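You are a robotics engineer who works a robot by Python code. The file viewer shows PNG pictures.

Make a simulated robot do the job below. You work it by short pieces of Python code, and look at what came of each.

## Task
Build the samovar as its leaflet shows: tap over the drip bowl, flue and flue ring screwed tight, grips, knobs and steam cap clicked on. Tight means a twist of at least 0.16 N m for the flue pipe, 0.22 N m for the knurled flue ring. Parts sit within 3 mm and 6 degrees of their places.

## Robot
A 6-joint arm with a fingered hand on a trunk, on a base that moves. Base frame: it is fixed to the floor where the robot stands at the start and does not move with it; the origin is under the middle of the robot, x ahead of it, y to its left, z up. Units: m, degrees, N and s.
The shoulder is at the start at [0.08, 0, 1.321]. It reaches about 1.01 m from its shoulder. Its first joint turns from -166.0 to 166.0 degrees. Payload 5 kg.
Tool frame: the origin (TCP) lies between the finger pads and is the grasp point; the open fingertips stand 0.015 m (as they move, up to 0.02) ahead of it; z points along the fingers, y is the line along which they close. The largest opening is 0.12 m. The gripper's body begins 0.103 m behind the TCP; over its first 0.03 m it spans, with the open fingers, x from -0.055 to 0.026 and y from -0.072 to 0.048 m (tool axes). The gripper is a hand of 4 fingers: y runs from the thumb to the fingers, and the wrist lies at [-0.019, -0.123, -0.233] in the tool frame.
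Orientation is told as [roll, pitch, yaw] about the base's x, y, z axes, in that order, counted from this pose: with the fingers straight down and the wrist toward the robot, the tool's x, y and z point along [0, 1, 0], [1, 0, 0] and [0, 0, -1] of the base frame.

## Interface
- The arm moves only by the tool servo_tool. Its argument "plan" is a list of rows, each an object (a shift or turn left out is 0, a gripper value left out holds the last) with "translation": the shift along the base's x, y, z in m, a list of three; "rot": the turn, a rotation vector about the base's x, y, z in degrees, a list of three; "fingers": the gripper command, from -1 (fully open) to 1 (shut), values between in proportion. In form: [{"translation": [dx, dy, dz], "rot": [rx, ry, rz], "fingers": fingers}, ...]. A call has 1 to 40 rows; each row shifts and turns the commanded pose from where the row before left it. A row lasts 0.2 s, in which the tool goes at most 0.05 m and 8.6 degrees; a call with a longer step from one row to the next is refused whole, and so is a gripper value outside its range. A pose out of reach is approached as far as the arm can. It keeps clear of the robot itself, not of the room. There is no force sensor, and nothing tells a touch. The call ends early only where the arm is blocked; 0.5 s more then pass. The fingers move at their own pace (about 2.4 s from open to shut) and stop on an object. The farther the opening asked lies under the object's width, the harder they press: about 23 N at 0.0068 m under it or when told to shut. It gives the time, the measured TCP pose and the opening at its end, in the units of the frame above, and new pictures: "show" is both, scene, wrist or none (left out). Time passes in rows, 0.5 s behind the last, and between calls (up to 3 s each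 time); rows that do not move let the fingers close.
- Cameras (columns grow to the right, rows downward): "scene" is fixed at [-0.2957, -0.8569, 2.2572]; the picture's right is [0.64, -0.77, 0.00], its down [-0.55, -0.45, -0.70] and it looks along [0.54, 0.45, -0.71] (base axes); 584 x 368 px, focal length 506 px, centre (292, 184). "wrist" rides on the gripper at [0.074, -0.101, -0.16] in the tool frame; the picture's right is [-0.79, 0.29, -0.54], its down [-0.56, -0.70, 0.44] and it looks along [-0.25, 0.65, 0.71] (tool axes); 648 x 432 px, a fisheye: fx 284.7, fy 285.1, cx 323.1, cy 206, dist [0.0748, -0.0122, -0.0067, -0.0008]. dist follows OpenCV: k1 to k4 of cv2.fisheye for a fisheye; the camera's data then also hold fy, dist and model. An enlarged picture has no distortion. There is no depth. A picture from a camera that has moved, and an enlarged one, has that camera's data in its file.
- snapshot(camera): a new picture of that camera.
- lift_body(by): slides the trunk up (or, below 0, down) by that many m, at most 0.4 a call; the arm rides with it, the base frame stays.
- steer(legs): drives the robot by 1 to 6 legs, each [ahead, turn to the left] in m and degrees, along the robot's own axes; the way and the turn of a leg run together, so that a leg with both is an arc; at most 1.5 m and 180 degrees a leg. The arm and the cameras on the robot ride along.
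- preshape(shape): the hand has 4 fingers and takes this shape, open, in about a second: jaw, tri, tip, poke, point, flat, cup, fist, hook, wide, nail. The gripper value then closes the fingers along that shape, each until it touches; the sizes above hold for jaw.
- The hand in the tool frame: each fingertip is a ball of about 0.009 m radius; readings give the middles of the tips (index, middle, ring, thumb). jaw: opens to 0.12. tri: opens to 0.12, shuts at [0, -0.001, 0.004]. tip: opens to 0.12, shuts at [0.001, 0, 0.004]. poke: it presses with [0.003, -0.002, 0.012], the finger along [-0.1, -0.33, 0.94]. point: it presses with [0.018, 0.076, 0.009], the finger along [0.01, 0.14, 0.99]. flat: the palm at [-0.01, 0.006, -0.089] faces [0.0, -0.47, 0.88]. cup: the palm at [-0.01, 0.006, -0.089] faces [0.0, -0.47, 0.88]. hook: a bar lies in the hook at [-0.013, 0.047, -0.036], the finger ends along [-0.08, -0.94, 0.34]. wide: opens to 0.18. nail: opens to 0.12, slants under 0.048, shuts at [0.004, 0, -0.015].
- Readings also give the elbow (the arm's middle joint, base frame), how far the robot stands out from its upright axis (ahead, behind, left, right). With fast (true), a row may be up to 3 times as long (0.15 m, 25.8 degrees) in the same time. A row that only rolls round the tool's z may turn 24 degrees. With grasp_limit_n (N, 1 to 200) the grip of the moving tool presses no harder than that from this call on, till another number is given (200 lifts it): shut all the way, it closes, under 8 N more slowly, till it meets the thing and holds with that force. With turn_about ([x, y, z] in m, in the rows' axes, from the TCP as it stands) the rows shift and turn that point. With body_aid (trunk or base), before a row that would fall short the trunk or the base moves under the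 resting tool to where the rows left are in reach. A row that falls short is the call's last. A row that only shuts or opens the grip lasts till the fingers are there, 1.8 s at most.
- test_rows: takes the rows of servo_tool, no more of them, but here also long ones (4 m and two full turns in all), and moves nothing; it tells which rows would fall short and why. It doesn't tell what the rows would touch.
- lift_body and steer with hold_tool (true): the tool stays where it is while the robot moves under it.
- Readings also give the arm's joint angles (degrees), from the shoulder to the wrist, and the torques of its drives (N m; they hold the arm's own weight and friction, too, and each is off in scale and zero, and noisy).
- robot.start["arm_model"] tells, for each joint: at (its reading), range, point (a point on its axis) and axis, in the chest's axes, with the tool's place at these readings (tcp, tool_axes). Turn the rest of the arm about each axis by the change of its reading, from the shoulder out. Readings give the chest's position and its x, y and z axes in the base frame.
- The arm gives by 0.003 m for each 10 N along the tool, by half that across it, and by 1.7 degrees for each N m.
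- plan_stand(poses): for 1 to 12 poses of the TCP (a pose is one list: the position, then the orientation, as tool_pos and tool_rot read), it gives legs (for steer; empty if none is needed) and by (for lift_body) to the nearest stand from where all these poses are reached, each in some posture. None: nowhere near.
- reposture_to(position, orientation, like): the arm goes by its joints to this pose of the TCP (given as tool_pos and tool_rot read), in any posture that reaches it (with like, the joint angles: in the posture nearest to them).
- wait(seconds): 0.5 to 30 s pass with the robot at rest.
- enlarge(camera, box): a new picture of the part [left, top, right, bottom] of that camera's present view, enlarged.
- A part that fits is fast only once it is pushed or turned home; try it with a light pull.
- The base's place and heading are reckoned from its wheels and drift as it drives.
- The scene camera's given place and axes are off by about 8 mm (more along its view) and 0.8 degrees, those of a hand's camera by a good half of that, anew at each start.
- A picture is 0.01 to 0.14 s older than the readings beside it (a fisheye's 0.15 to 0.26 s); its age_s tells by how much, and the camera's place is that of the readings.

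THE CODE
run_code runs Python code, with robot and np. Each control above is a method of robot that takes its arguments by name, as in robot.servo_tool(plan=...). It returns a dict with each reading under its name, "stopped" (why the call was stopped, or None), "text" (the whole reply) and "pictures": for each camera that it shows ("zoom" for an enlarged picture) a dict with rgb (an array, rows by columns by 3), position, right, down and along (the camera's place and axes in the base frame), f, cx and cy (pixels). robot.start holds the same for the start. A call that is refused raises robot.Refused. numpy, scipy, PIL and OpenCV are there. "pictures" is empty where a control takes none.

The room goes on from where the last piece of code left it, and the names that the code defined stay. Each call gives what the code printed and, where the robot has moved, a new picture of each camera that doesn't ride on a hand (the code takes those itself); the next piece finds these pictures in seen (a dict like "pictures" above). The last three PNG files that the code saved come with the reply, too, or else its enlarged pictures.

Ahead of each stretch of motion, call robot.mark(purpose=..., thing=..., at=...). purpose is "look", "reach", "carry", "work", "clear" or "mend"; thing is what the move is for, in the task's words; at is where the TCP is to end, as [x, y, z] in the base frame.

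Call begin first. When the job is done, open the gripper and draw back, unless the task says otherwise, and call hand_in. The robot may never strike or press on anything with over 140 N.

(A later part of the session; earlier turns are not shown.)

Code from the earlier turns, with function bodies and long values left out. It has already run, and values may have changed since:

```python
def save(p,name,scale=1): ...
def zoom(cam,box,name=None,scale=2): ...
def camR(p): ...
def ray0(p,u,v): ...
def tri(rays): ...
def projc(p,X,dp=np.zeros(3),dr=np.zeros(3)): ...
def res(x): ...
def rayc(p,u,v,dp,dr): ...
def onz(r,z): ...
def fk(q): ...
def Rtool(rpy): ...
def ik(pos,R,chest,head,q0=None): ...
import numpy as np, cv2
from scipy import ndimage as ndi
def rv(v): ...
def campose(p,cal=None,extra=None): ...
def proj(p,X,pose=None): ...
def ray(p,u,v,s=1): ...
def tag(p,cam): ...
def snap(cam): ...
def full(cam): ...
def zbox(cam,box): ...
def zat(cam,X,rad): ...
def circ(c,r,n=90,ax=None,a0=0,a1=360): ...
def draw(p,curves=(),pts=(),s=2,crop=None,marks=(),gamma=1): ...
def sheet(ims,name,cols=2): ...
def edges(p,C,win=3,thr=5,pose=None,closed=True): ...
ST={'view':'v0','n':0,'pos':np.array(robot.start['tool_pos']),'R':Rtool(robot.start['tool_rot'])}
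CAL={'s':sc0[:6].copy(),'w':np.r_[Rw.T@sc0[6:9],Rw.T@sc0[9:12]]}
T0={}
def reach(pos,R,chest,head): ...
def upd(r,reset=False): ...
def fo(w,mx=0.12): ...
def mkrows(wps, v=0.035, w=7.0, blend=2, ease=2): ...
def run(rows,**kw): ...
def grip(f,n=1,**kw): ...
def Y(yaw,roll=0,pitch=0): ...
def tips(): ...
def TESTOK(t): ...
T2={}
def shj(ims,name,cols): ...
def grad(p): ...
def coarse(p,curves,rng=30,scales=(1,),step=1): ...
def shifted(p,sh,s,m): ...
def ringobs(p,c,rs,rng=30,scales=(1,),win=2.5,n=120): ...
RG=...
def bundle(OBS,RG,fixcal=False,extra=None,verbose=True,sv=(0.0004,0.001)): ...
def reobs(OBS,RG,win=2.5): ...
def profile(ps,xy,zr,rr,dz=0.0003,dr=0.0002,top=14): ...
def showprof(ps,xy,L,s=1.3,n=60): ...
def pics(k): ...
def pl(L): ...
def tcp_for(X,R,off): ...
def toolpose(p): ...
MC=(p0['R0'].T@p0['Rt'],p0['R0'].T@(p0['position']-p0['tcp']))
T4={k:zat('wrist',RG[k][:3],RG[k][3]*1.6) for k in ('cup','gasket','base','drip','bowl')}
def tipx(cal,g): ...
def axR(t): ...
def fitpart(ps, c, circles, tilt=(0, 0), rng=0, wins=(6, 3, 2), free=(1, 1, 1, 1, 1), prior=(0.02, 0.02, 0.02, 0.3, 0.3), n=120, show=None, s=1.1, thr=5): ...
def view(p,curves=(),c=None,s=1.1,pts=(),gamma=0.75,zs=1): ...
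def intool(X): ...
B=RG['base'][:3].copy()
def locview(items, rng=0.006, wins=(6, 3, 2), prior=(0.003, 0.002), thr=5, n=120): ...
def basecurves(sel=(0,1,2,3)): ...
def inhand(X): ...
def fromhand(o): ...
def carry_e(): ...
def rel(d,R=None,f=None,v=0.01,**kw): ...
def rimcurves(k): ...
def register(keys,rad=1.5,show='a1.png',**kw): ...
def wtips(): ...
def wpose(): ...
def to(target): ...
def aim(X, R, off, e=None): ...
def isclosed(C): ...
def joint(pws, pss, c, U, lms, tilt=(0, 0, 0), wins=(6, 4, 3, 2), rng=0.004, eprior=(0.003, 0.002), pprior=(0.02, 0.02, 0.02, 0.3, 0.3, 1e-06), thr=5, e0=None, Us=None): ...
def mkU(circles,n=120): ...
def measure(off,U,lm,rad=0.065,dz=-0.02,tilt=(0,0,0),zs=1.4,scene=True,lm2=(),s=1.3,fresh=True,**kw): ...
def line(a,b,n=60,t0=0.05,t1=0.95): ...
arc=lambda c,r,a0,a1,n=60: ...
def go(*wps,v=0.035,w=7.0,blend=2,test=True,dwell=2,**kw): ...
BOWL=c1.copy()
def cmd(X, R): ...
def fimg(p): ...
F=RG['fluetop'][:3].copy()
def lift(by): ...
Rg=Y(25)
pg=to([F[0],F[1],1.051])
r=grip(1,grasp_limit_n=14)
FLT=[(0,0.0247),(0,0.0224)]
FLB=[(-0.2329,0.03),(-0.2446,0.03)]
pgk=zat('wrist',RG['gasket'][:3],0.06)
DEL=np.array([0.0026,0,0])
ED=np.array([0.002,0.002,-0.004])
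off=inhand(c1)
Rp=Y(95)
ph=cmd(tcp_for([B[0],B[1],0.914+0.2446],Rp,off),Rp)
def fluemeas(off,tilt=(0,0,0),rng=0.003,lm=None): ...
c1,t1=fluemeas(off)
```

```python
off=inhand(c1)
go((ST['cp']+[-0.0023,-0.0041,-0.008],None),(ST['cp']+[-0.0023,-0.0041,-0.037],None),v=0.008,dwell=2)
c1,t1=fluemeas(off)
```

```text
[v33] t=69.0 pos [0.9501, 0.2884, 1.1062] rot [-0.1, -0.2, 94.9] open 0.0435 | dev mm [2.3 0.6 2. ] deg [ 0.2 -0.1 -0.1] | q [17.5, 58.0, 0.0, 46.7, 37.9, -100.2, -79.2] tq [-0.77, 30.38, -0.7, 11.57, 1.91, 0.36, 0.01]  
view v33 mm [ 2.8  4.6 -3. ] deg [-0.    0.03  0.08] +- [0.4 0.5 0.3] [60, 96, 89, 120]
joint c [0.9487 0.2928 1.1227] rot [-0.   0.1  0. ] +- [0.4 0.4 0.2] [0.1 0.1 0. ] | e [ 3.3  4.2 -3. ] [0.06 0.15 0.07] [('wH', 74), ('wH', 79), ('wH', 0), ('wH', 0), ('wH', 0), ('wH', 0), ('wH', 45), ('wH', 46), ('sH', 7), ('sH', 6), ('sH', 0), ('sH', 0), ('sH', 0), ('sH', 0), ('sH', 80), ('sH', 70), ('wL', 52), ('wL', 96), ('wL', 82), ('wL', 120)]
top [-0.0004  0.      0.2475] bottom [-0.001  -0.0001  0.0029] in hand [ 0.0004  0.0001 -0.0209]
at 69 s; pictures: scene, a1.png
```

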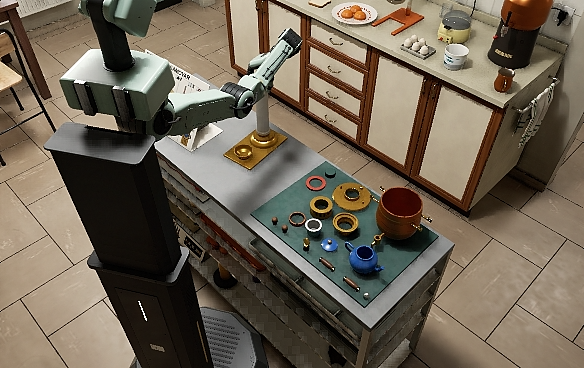

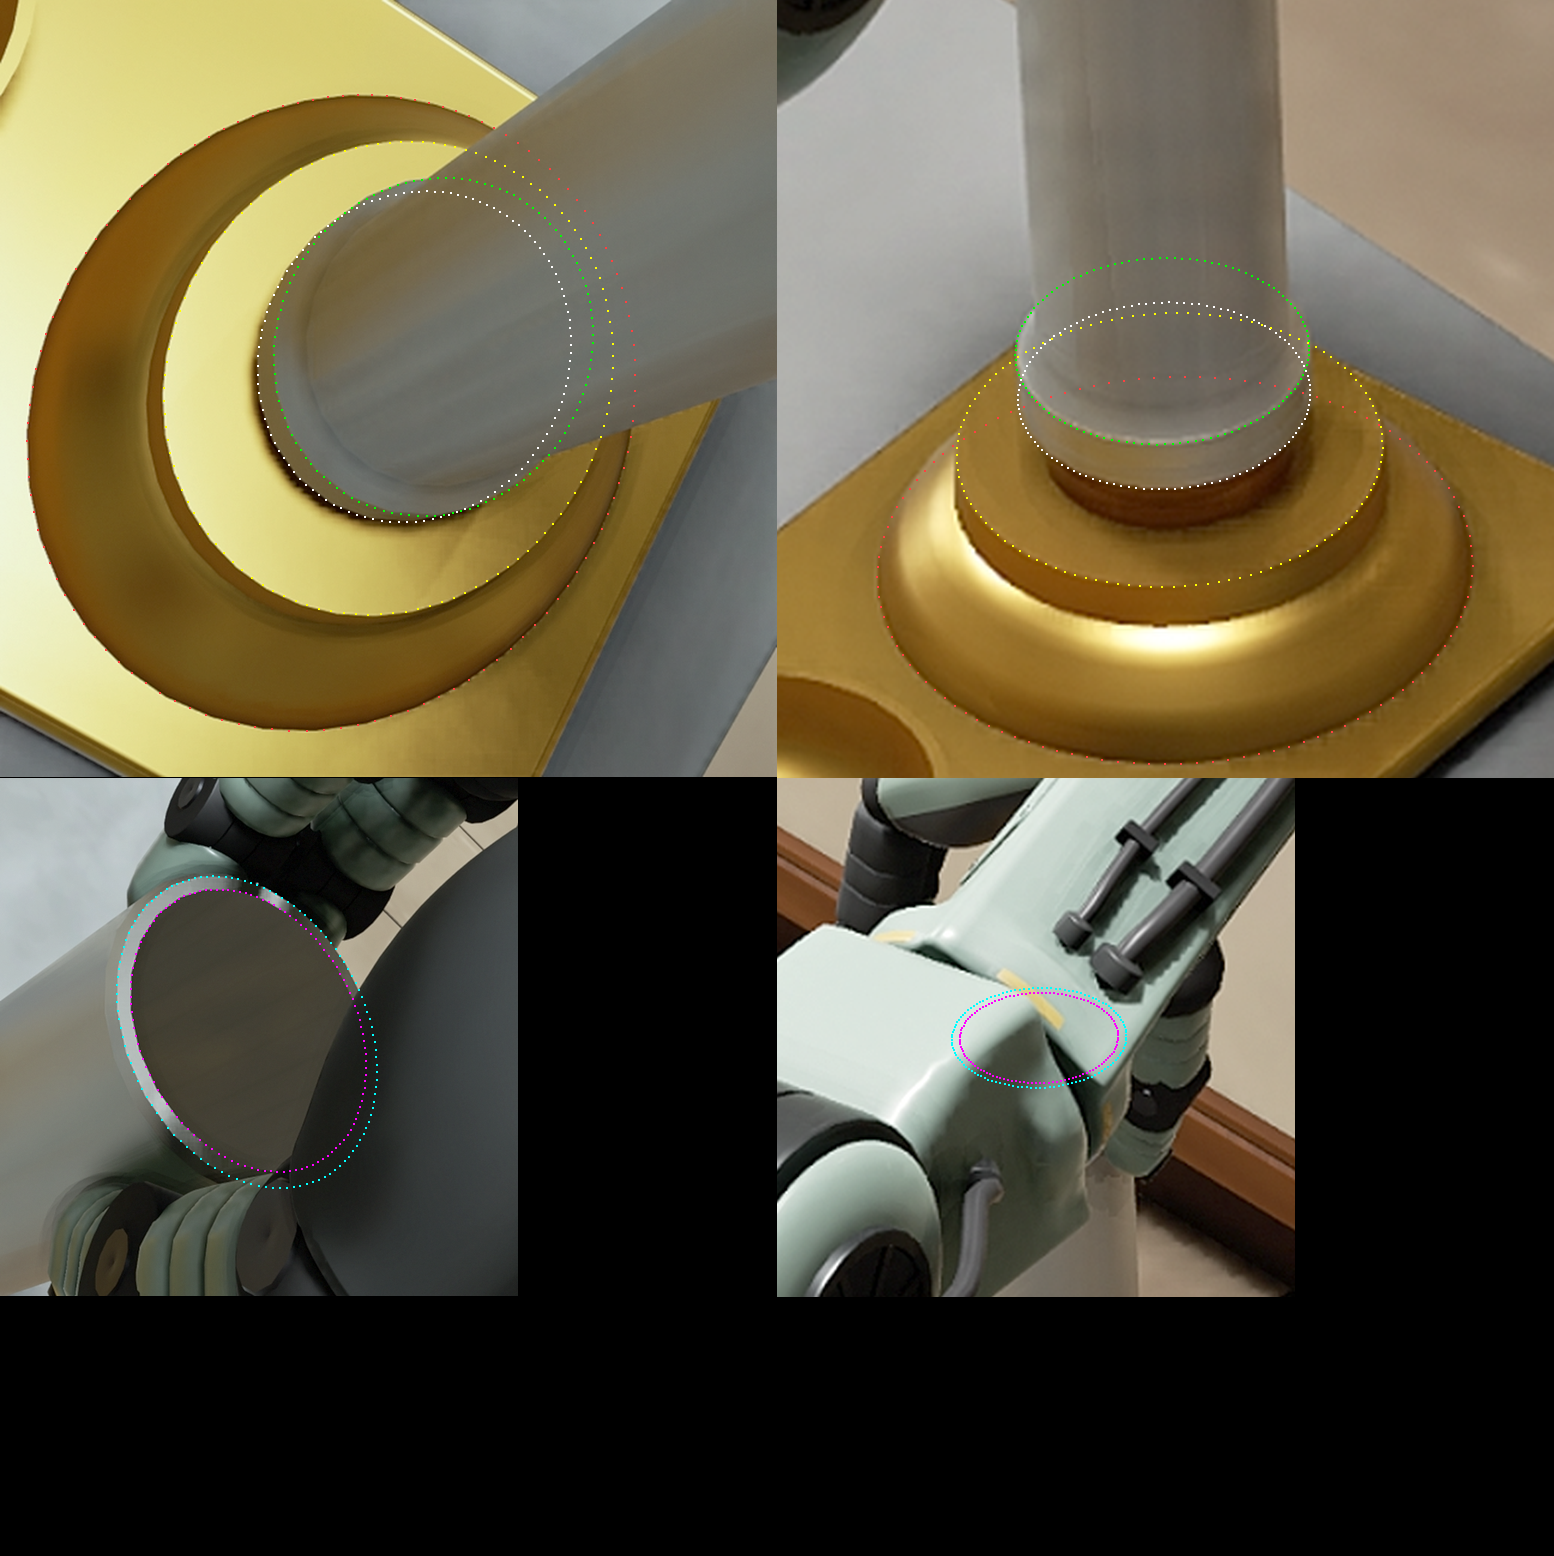

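```python
off=inhand(c1)
go((ST['cp']+[0.0007,0,-0.002],None),(ST['cp']+[0.0007,0,-0.012],None),v=0.003,dwell=2)
c1,t1=fluemeas(off);print(ST['r']['fingertips'])
```

```text
[v34] t=71.2 pos [0.9499, 0.2883, 1.0975] rot [-0.3, -0.2, 94.9] open 0.043 | dev mm [1.4 0.5 5.3] deg [ 0.2 -0.3 -0.1] | q [17.5, 57.8, 0.0, 45.9, 37.7, -99.2, -80.1] tq [-0.99, 25.83, -0.54, 9.24, 1.28, -0.31, 0.18]  
view v34 mm [ 2.9  5.3 -3.7] deg [-0.02  0.01  0.05] +- [0.4 0.4 0.3] [47, 96, 93, 120]
joint c [0.9489 0.2928 1.1141] rot [ 0.  -0.1  0. ] +- [0.4 0.3 0.2] [0.1 0.1 0. ] | e [ 3.1  5.4 -3.8] [-0.05  0.04  0.06] [('wH', 71), ('wH', 76), ('wH', 0), ('wH', 0), ('wH', 0), ('wH', 0), ('wH', 61), ('wH', 39), ('sH', 20), ('sH', 8), ('sH', 0), ('sH', 0), ('sH', 0), ('sH', 0), ('sH', 79), ('sH', 69), ('wL', 49), ('wL', 96), ('wL', 93), ('wL', 120)]
top [-0.0002 -0.      0.2388] bottom [-0.      0.0001 -0.0058] in hand [ 0.0006  0.0001 -0.0211]
[[0.0111, 0.0307, 0.0042], [-0.0104, 0.0296, 0.0037], [-0.0327, -0.0053, -0.0772], [0.0008, -0.0325, 0.0039]]
at 71 s; pictures: scene, a1.png
```

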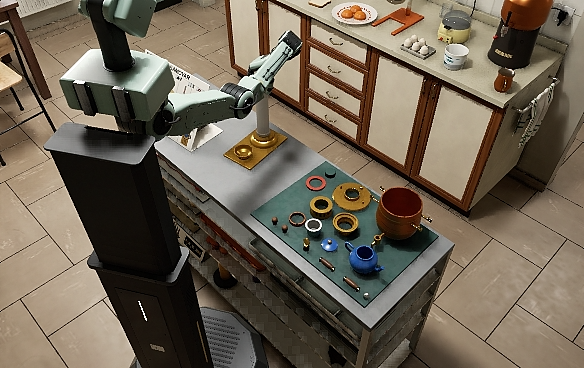

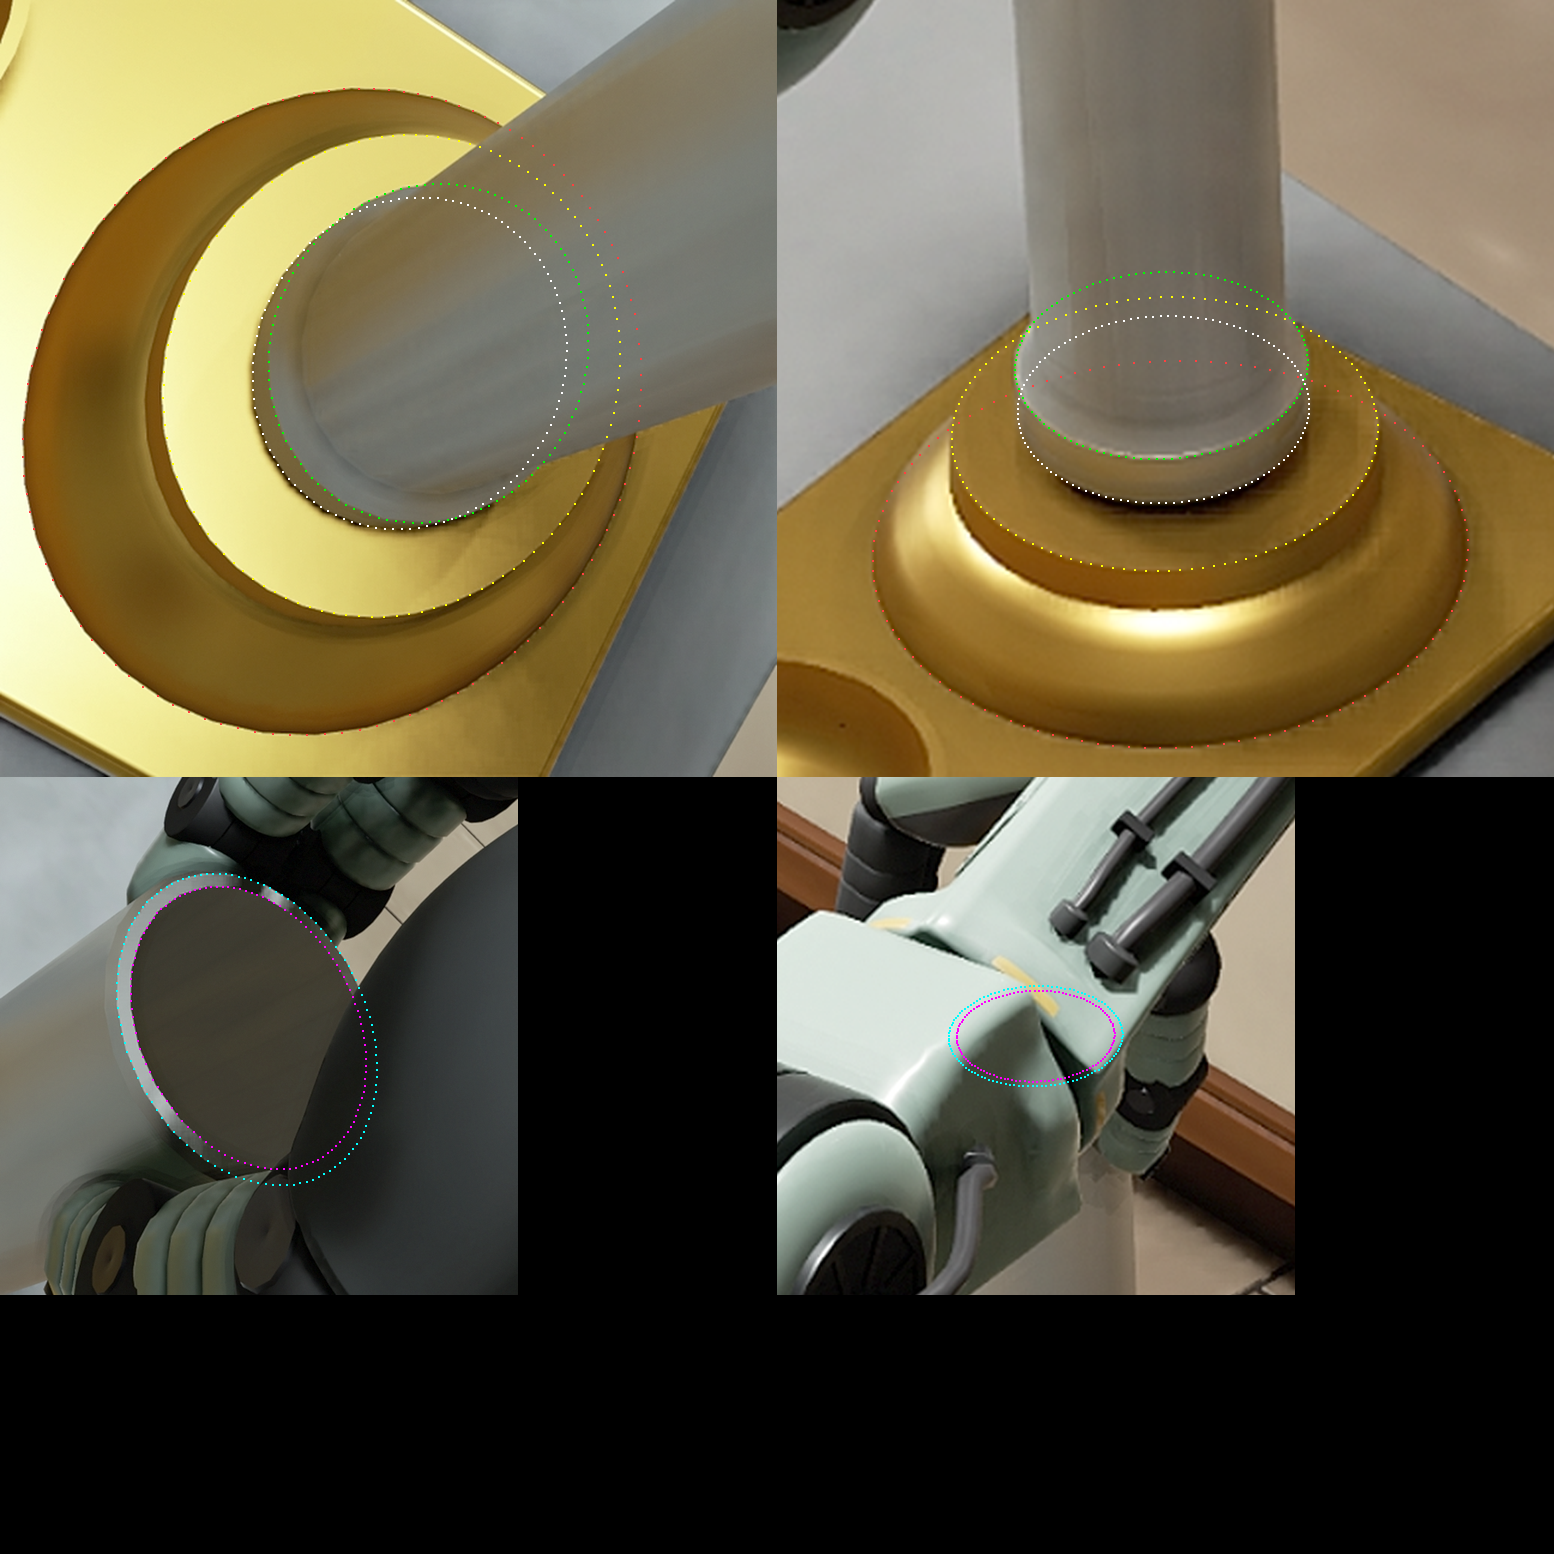

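```python
off=inhand(c1)
# fold DEL into the camera mount
CAL['w'][:3]-=MC[0]@DEL
for k in list(CAL):
    if k[0]=='v':
        Rk=[p['Rt'] for p in list(T0.values())+list(T2.values())+list(T4.values())+[full('wrist')] if p['view']==k]
        if Rk: CAL[k][:3]+=Rk[0]@DEL
DEL=np.zeros(3);E0=np.array([0.0007,0.0044,-0.0037]);ED=np.array([0.0015,0.0046,-0.0023])
print(inhand(c1),CAL[ST['view']])
def yawof(R): return np.degrees(np.arctan2(R[1,1],R[0,1]))
def turn(dyaw,dz=0,w=7.0,f=None,dwell=2,**kw):
    n=int(np.ceil(abs(dyaw)/60));p0=ST['cp'].copy();R0_=ST['cR'].copy()
    return go(*[(p0+[0,0,dz*k/n],rv([0,0,np.radians(dyaw*k/n)])@R0_,f) for k in range(1,n+1)],w=w,dwell=dwell,**kw)
def polyphase(p,c,r,N,t=(0,0,0)):
    C=c+circ([0,0,0],r,480)@rv(t).T;ok,uv,nn=edges(p,C,3,3);d=((uv-proj(p,C))*nn).sum(1);a=np.radians(np.linspace(0,360,480,endpoint=False))
    ok&=np.abs(d)<2.5;d=d-ndi.gaussian_filter1d(np.where(ok,d,0),12,mode='wrap')/np.maximum(ndi.gaussian_filter1d(ok*1.,12,mode='wrap'),1e-3)
    out={n:(d[ok]*np.exp(1j*n*a[ok])).mean() for n in N}
    return {n:(round(abs(z),3),round(float(np.degrees(np.angle(z))/n%(360/n)),2)) for n,z in out.items()}
print(polyphase(ST['fl'][0],c1,0.0224,(16,18,20,22,24,28,32)))
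robot.mark(purpose='work',thing='flue pipe',at=(ST['cp']-[0,0,0.001]).tolist())
turn(-88,dz=-0.0003)
CAL[ST['view']]=np.r_[E0,0,0,0];c1,t1=fluemeas(off);print(polyphase(ST['fl'][0],c1,0.0224,(20,24)))
```

```text
[ 0.0006  0.0001 -0.0211] [ 0.0005  0.0052 -0.0038 -0.0009  0.0008  0.0011]
{16: (np.float64(0.006), 8.0), 18: (np.float64(0.008), 5.95), 20: (np.float64(0.022), 11.9), 22: (np.float64(0.031), 1.68), 24: (np.float64(0.251), 9.59), 28: (np.float64(0.04), 6.87), 32: (np.float64(0.016), 9.6)}
[v35] t=74.6 pos [0.9496, 0.2868, 1.0966] rot [0.2, -0.2, 6.9] open 0.0437 | dev mm [ 1.1 -1.   4.7] deg [ 0.2 -0.2 -0.1] | q [7.1, 36.7, 0.0, 87.7, -6.3, -87.7, 9.0] tq [-1.76, 22.29, -1.43, 10.94, -0.04, 1.38, 0.08]  
view v35 mm [ 1.1  4.4 -4.6] deg [ 0.12 -0.01  0.25] +- [0.4 0.4 0.3] [69, 91, 77, 119]
joint c [0.9493 0.293  1.1137] rot [-0.1  0.  -0. ] +- [0.3 0.2 0.2] [0.  0.1 0. ] | e [ 0.9  4.4 -4.8] [ 0.13 -0.05  0.32] [('wH', 73), ('wH', 73), ('wH', 0), ('wH', 0), ('wH', 0), ('wH', 0), ('wH', 65), ('wH', 53), ('sH', 75), ('sH', 93), ('sH', 0), ('sH', 0), ('sH', 0), ('sH', 0), ('sH', 72), ('sH', 69), ('wL', 72), ('wL', 92), ('wL', 93), ('wL', 119)]
top [0.0002 0.0003 0.2384] bottom [ 0.0001 -0.     -0.0062] in hand [ 0.0006 -0.0003 -0.0214]
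{20: (np.float64(0.039), 14.27), 24: (np.float64(0.229), 12.49)}
at 75 s; pictures: scene, a1.png
```

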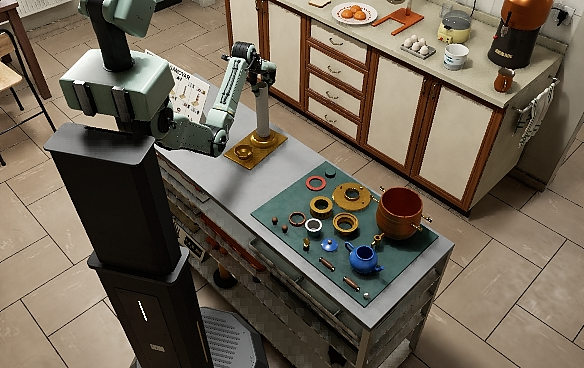

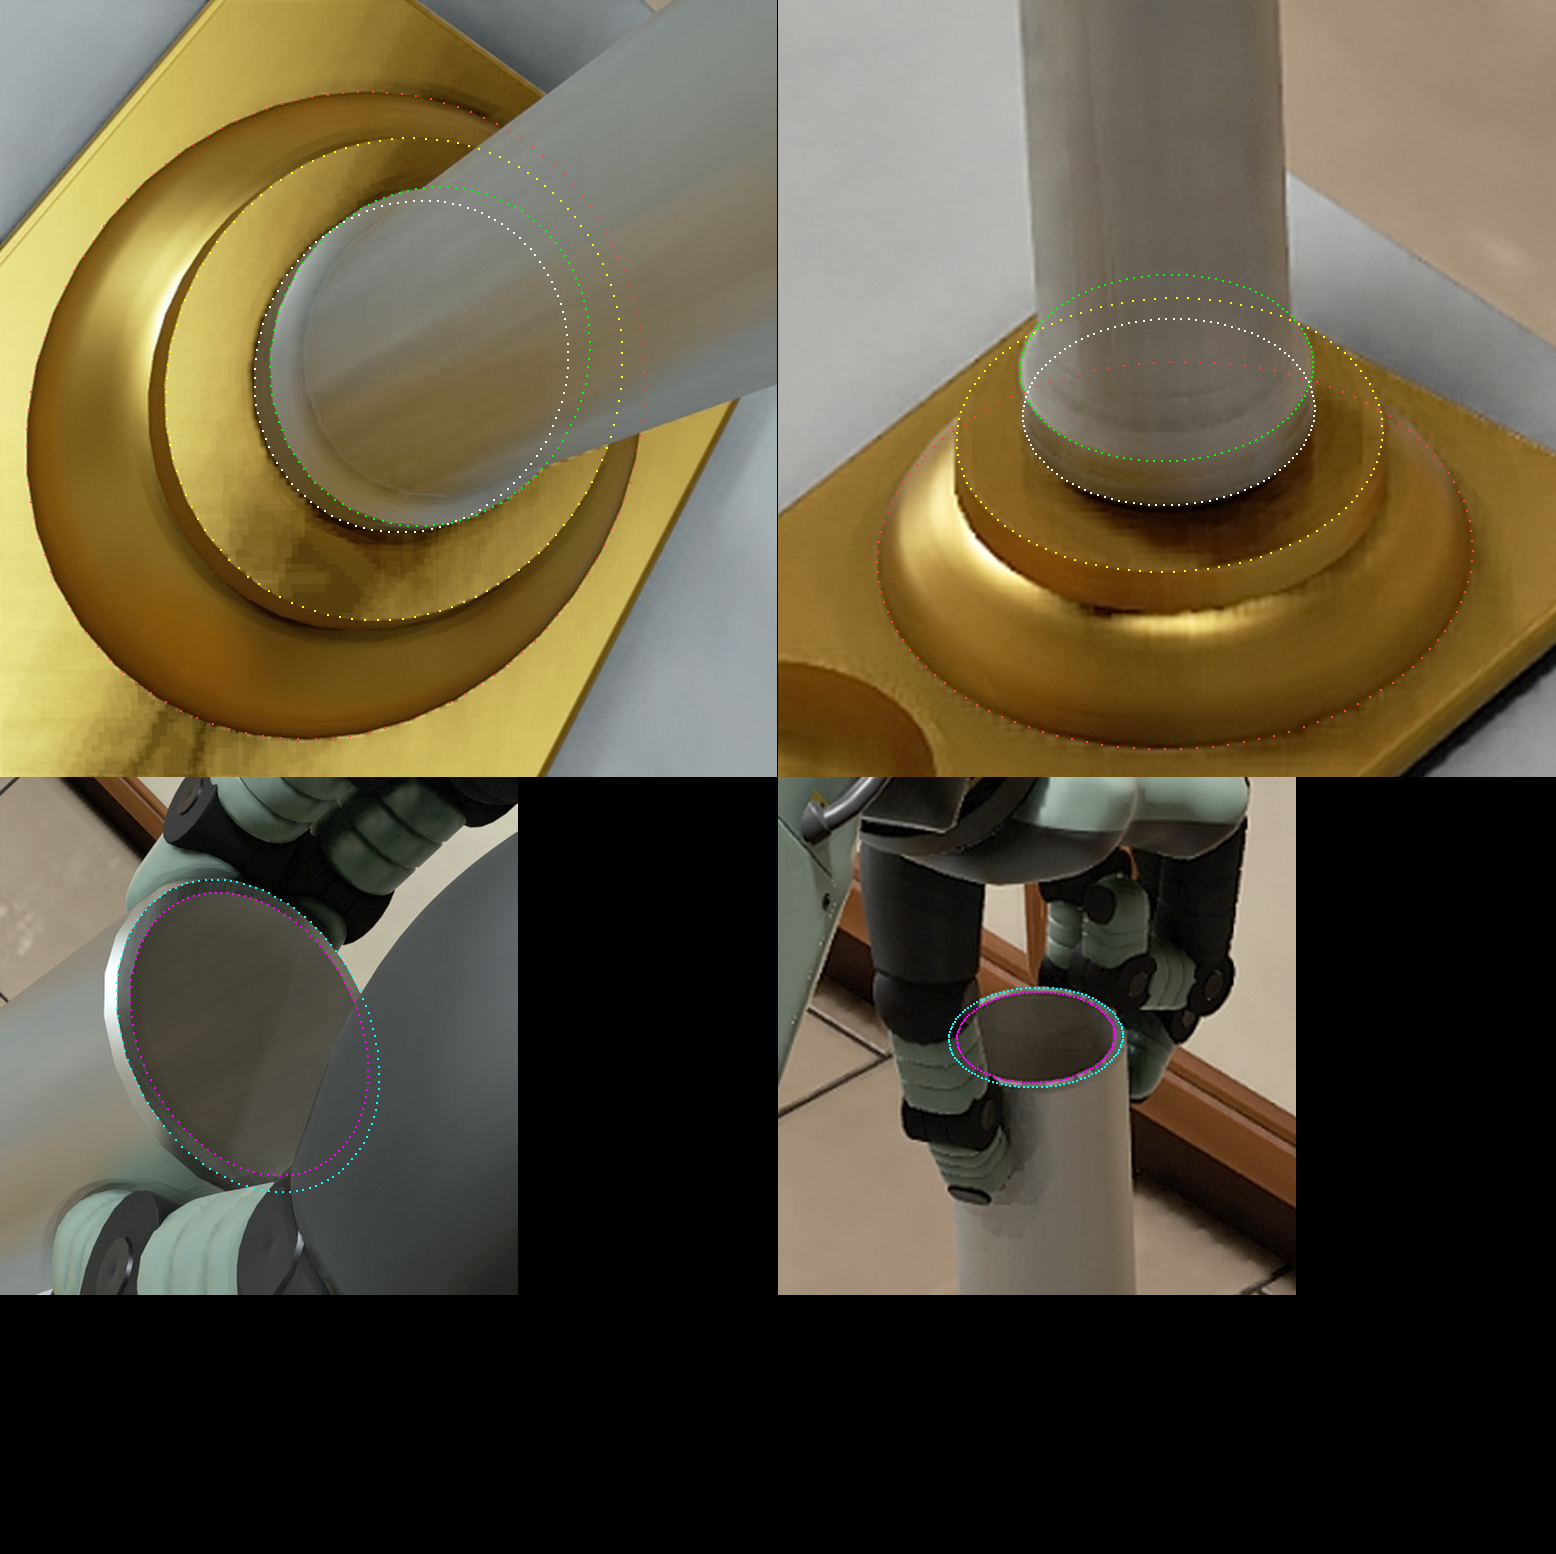

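```python
def traycheck(show=None):
    sb=zat('scene',B-[0,0,0.02],0.05);sd=zat('scene',BOWL,0.05)
    a,_=fitpart([sb],B,[(-0.0122,0.0439,170,280),(-0.0441,0.0621,130,310)],free=(1,1,0,0,0),rng=0.003)
    b,_=fitpart([sd],BOWL,[(0,0.04),(0,0.037)],free=(1,1,0,0,0),rng=0.006)
    print('base',((a-B)*1e3).round(1),'bowl',((b-BOWL)*1e3).round(1),'heading',np.degrees(np.arctan2(*(a-b)[1::-1])).round(2));return a,b
traycheck()
turn(-86,dz=-0.0003)
CAL[ST['view']]=np.r_[E0,0,0,0];c1,t1=fluemeas(off);print(polyphase(ST['fl'][0],c1,0.0224,(24,)));traycheck()
```

```text
fit c [0.9492 0.2929 0.8753] tilt [-0. -0.] +- [0.2 0.2 0. ] [0. 0.] [('s', 112), ('s', 112)]
fit c [0.8163 0.2884 0.8614] tilt [-0.  0.] +- [0.1 0.1 0. ] [0. 0.] [('s', 101), ('s', 120)]
base [0.  0.1 0. ] bowl [-0.1 -0.  -0. ] heading 1.94
[v36] t=78.1 pos [0.9489, 0.2886, 1.0961] rot [-0.3, -0.1, -79.0] open 0.0427 | dev mm [0.4 0.8 4.5] deg [-0.2  0.3 -0. ] | q [-2.8, 58.5, 0.0, 44.1, -37.9, -110.2, 95.4] tq [1.57, 25.54, -0.35, 9.64, -1.23, 0.08, -0.09]  
view v36 mm [ 0.2  4.7 -3.8] deg [ 0.07 -0.05 -0.03] +- [0.4 0.4 0.3] [81, 91, 114, 120]
joint c [0.9492 0.293  1.1132] rot [-0.1  0.  -0. ] +- [0.2 0.2 0.2] [0.  0.1 0. ] | e [-0.   5.  -3.7] [ 0.02 -0.09 -0.01] [('wH', 66), ('wH', 66), ('wH', 0), ('wH', 0), ('wH', 0), ('wH', 0), ('wH', 67), ('wH', 53), ('sH', 73), ('sH', 72), ('sH', 0), ('sH', 0), ('sH', 0), ('sH', 0), ('sH', 80), ('sH', 67), ('wL', 63), ('wL', 93), ('wL', 112), ('wL', 120)]
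top [0.0001 0.0002 0.2379] bottom [-0.     -0.0001 -0.0067] in hand [ 0.0003 -0.0008 -0.0214]
{24: (np.float64(0.28), 0.68)}
fit c [0.9493 0.2928 0.8753] tilt [-0.  0.] +- [0.1 0.2 0. ] [0. 0.] [('s', 100), ('s', 120)]
fit c [0.8163 0.2884 0.8614] tilt [-0.  0.] +- [0.1 0.1 0. ] [0. 0.] [('s', 103), ('s', 120)]
base [0.1 0.  0. ] bowl [-0.1 -0.  -0. ] heading 1.91
at 78 s; pictures: scene, a1.png
```

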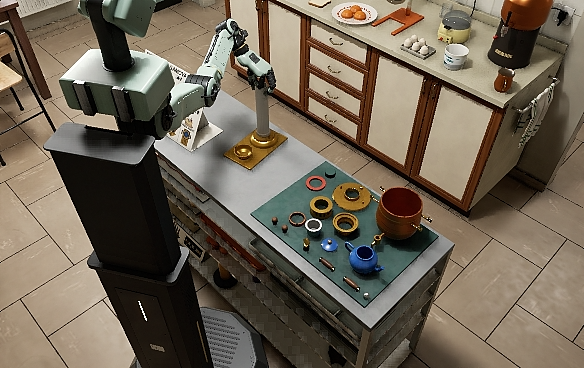

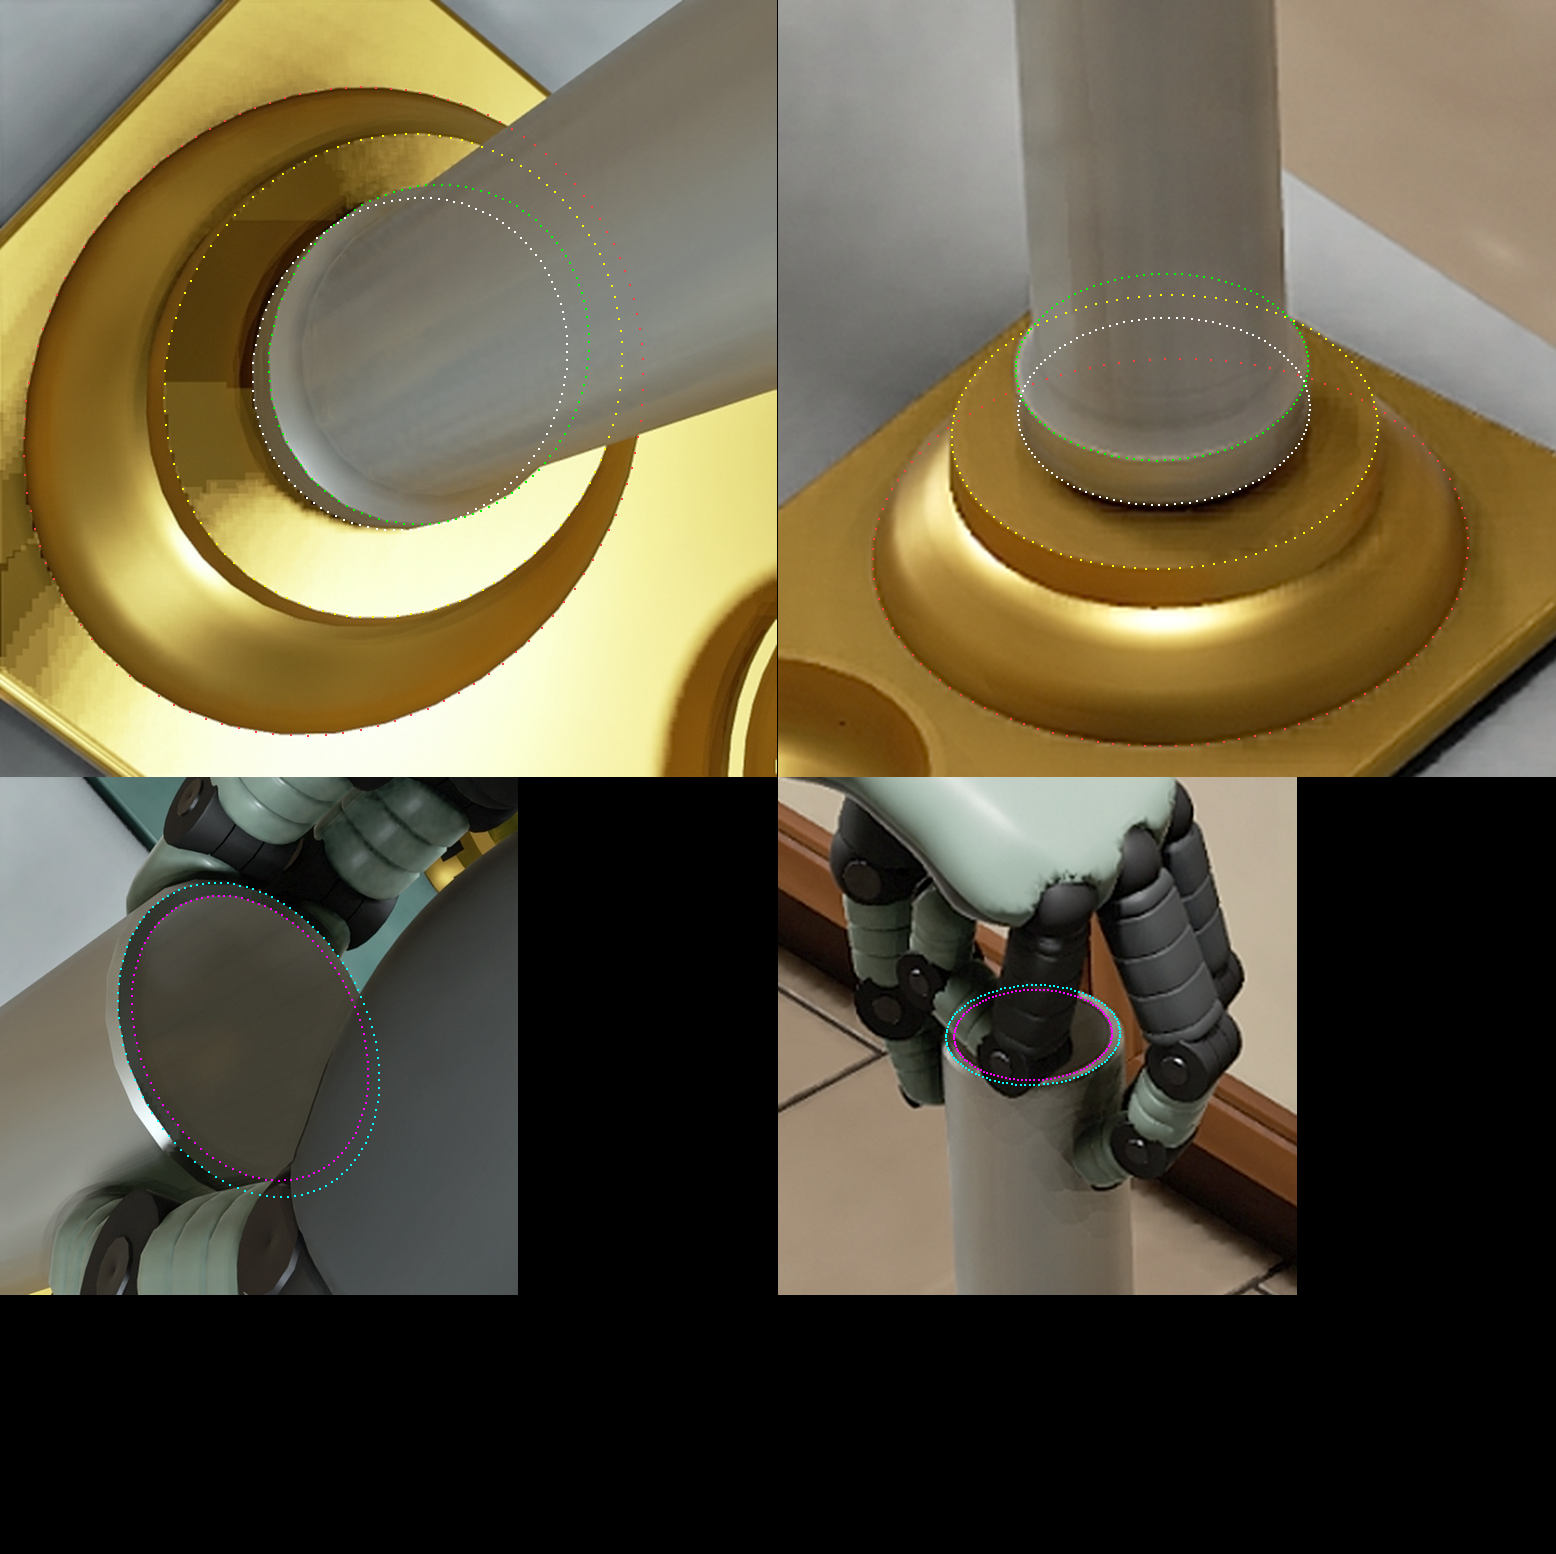

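```python
def regrip(y_to,wopen,force,dz=0.0):
    grip(fo(wopen))
    turn(y_to-yawof(ST['cR']),dz=dz,w=8.2,dwell=0)
    r=grip(1,grasp_limit_n=force);print(r['fingertips'])
def flueq():
    CAL[ST['view']]=np.r_[E0,0,0,0];c,t=fluemeas(inhand(c1));ph=polyphase(ST['fl'][0],c,0.0224,(24,))[24]
    print('yaw %.1f phase %.2f (amp %.2f) lag %.2f  z %.4f'%(yawof(wpose()[1]),ph[1],ph[0],(ph[1]-yawof(wpose()[1]))%15,c[2]));return c
regrip(95,0.07,6,dz=0.002)
c1=flueq()
turn(-174,dz=-0.001)
c1=flueq();traycheck();print(ST['r']['fingertips'])
```

```text
[v37] t=79.9 pos [0.9497, 0.2868, 1.0944] rot [-0.2, 0.0, -79.0] open 0.0695 | dev mm [ 1.2 -1.   2.8] deg [-0.   0.2 -0. ] | q [-2.8, 58.5, 0.0, 43.9, -37.8, -110.0, 95.4] tq [-0.82, 28.17, -1.28, 10.25, -1.29, 0.03, 0.03]  
[v38] t=85.0 pos [0.9498, 0.2878, 1.097] rot [-0.2, -0.1, 95.0] open 0.0695 | dev mm [1.3 0.  3.4] deg [ 0.1 -0.2 -0. ] | q [17.5, 57.8, 0.0, 45.8, 37.7, -99.3, -80.1] tq [-1.26, 27.89, -1.21, 10.77, 1.44, 0.28, 0.12]  
[v39] t=86.9 pos [0.9486, 0.2884, 1.0957] rot [-0.1, -0.1, 94.8] open 0.0455 | dev mm [0.1 0.6 2.1] deg [ 0.1 -0.1 -0.2] | q [17.5, 57.6, 0.0, 46.0, 37.7, -99.3, -79.9] tq [-0.92, 28.54, -0.7, 11.58, 1.41, 0.41, 0.06]  
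[[0.0099, 0.0297, 0.0049], [-0.0109, 0.0308, 0.0042], [-0.0324, -0.008, -0.0718], [-0.0001, -0.0337, 0.0029]]
view v39 mm [ 1.   5.6 -3.2] deg [0.01 0.07 0.1 ] +- [0.4 0.4 0.3] [78, 96, 92, 120]
joint c [0.9505 0.2946 1.113 ] rot [-0.4  0.3 -0. ] +- [0.4 0.4 0.2] [0.1 0.1 0. ] | e [ 1.3  5.5 -3.5] [0.04 0.14 0.11] [('wH', 31), ('wH', 7), ('wH', 0), ('wH', 0), ('wH', 0), ('wH', 0), ('wH', 60), ('wH', 38), ('sH', 14), ('sH', 8), ('sH', 0), ('sH', 0), ('sH', 0), ('sH', 0), ('sH', 78), ('sH', 69), ('wL', 72), ('wL', 96), ('wL', 92), ('wL', 120)]
top [0.0014 0.0018 0.2377] bottom [-0.     -0.0001 -0.0069] in hand [-0.0019  0.0014 -0.0213]
yaw 94.9 phase 14.48 (amp 0.15) lag 9.62  z 1.1130
[v40] t=92.9 pos [0.9488, 0.2881, 1.0955] rot [0.0, -0.2, -79.0] open 0.0448 | dev mm [0.3 0.3 2.9] deg [-0.2 -0.   0. ] | q [-2.9, 58.3, 0.0, 44.6, -38.2, -110.2, 95.4] tq [-0.35, 28.47, -1.8, 11.52, -1.42, 0.1, -0.13]  
view v40 mm [ 1.1  4.9 -3.6] deg [ 0.05  0.01 -0.07] +- [0.4 0.4 0.3] [62, 93, 117, 119]
joint c [0.9504 0.294  1.1112] rot [-0.1  0.1 -0. ] +- [0.2 0.2 0.2] [0.1 0.1 0. ] | e [ 1.1  5.  -3.7] [ 0.01  0.02 -0.09] [('wH', 28), ('wH', 17), ('wH', 0), ('wH', 0), ('wH', 0), ('wH', 0), ('wH', 22), ('wH', 22), ('sH', 75), ('sH', 83), ('sH', 0), ('sH', 0), ('sH', 0), ('sH', 0), ('sH', 78), ('sH', 68), ('wL', 62), ('wL', 94), ('wL', 117), ('wL', 120)]
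top [0.0012 0.0012 0.2359] bottom [ 0.0009  0.0009 -0.0087] in hand [ 0.0008 -0.002  -0.0196]
yaw -79.1 phase 8.52 (amp 0.05) lag 12.58  z 1.1112
fit c [0.9492 0.2929 0.8753] tilt [-0.  0.] +- [0.1 0.2 0. ] [0. 0.] [('s', 98), ('s', 120)]
fit c [0.8163 0.2884 0.8614] tilt [-0.  0.] +- [0.1 0.1 0. ] [0. 0.] [('s', 101), ('s', 120)]
base [0.1 0.1 0. ] bowl [-0.1 -0.  -0. ] heading 1.92
[[0.0124, 0.03, 0.0052], [-0.0117, 0.0304, 0.0043], [-0.0339, -0.0045, -0.0771], [-0.0001, -0.0337, 0.0029]]
at 93 s; pictures: scene, a1.png
```

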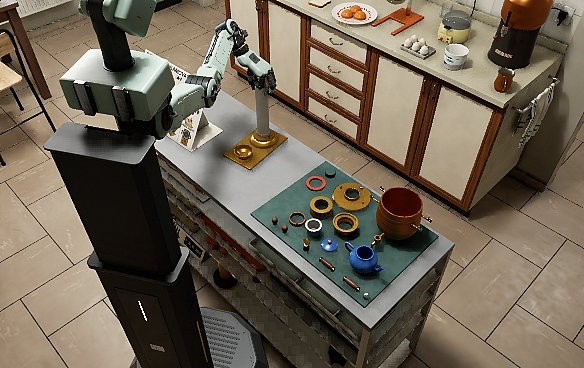

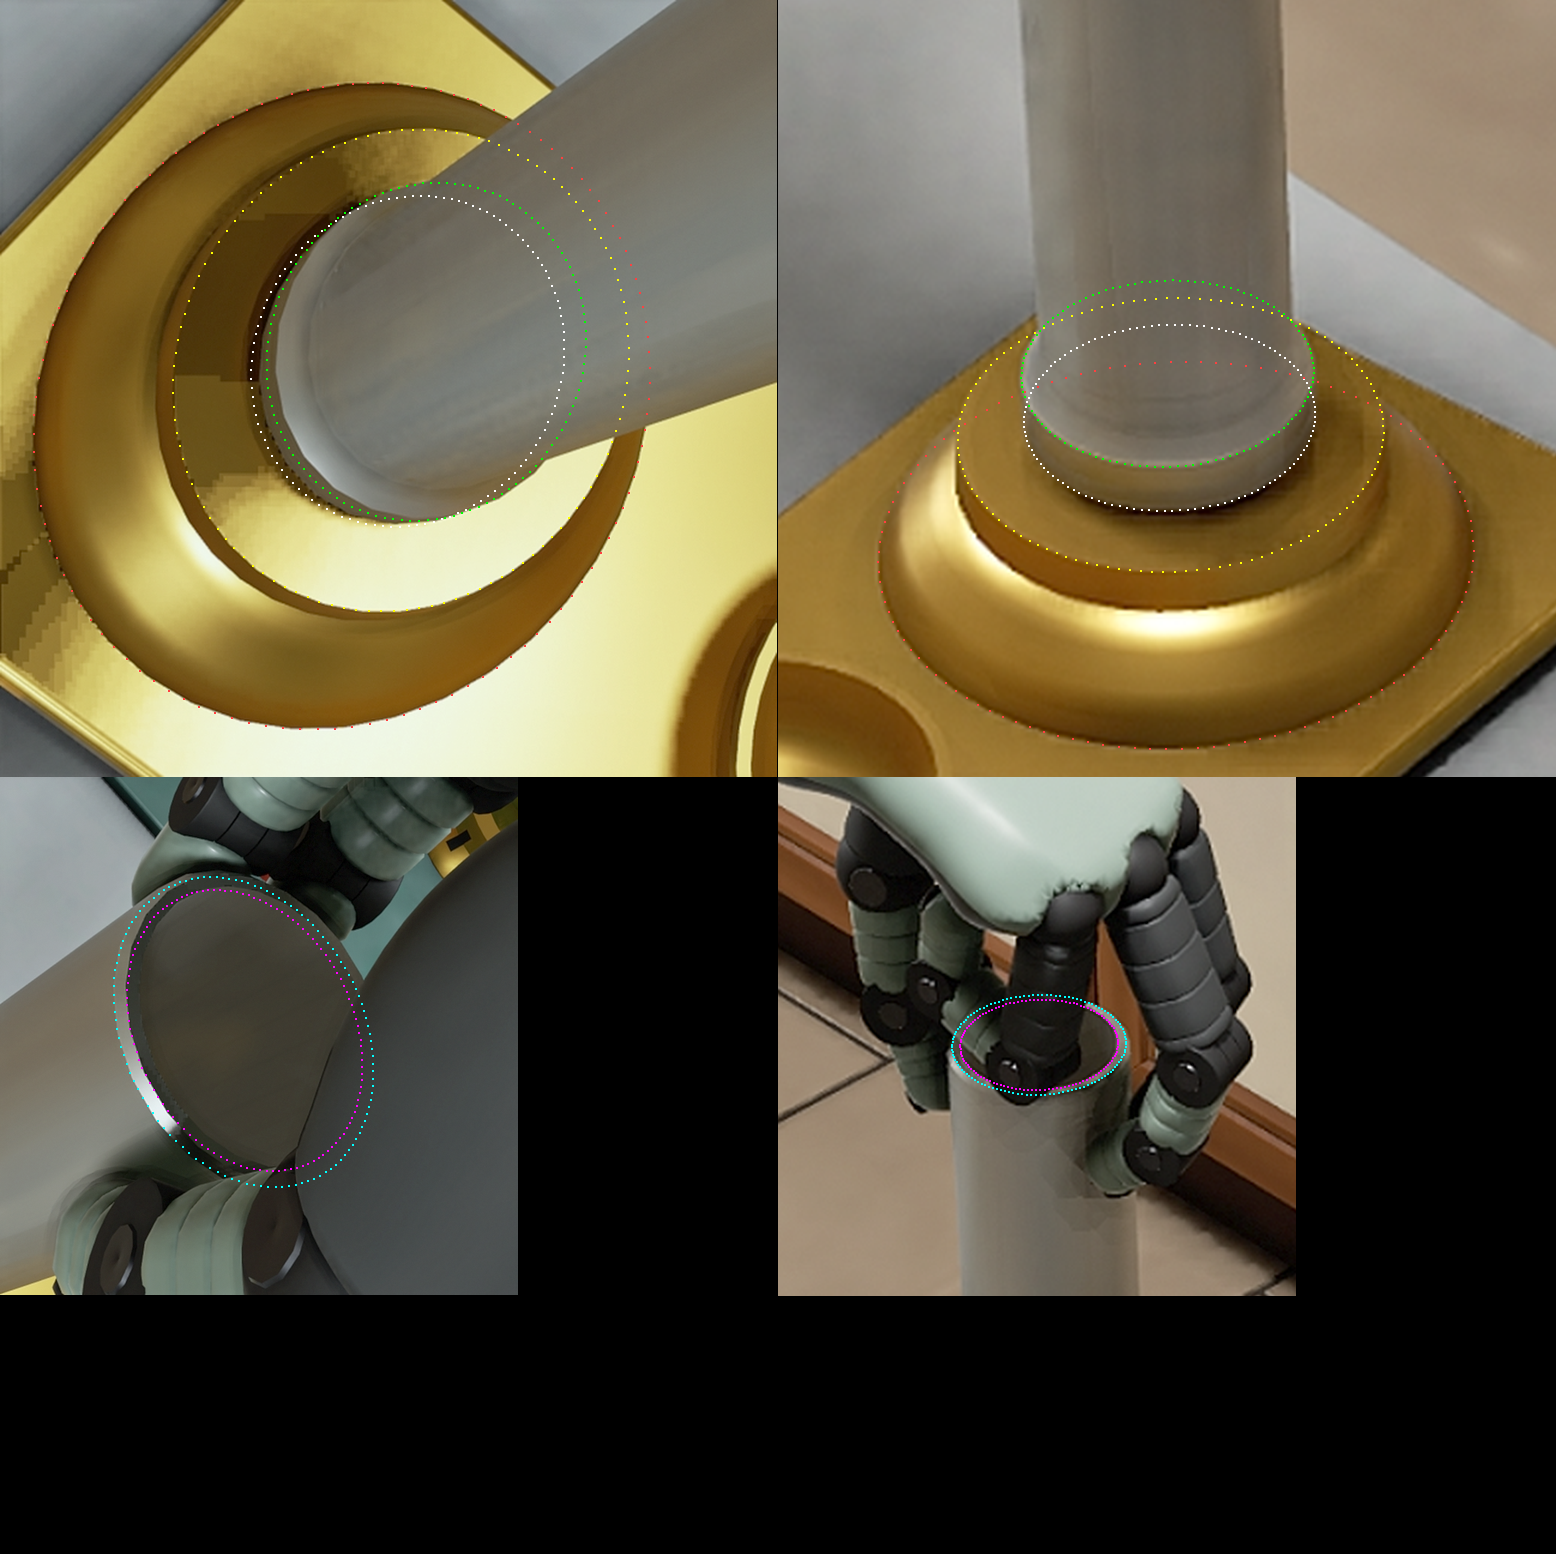

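```python
def flueq(pics=None,z0=1.1125):
    if pics is None:
        CAL[ST['view']]=np.r_[E0,0,0,0];X=np.array([B[0],B[1],z0]);pics=(zat('wrist',X,0.045),None,zat('scene',X,0.05),zat('scene',B,0.05))
    w1,_,s1,s2=pics
    a,_=fitpart([s2],[B[0],B[1],z0],[(-0.2329,0.03,140,300),(-0.2446,0.03,140,300)],free=(0,0,1,0,0),wins=(4,3,3))
    c,t=fitpart([w1],a,[(0,0.0247),(0,0.0224),(-0.0016,0.026,*(yawof(ST['R'])+np.array([70,190])))],rng=0.004,free=(1,1,1,0,0),prior=(0.003,0.003,0.002,1,1),thr=3,wins=(4,3,2))
    ph=polyphase(w1,c,0.0224,(24,))[24];ph2=polyphase(w1,c,0.0247,(24,))[24];yw=yawof(toolpose(w1)[1])
    print('yaw %.1f phase %.2f/%.2f (amp %.2f/%.2f) lag %.2f  z %.4f'%(yw,ph[1],ph2[1],ph[0],ph2[0],(ph[1]-yw)%15,a[2]))
    sheet([view(w1,[circ(c,0.0247),circ(c,0.0224)],s=1),view(s2,[circ(a-[0,0,0.2329],0.03),circ(a-[0,0,0.2446],0.03)],B,s=1,zs=2)],'a1.png');return a
c1=flueq(ST['fl'])
```

```text
fit c [0.9492 0.2928 1.1122] tilt [0. 0.] +- [0.  0.  0.1] [0. 0.] [('s', 120), ('s', 115)]
fit c [0.9493 0.2926 1.1121] tilt [-0. -0.] +- [0.1 0.2 0.3] [0. 0.] [('w', 70), ('w', 63), ('w', 97)]
yaw -79.0 phase 8.62/8.86 (amp 0.20/0.29) lag 12.59  z 1.1122
at 93 s; pictures: a1.png
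```

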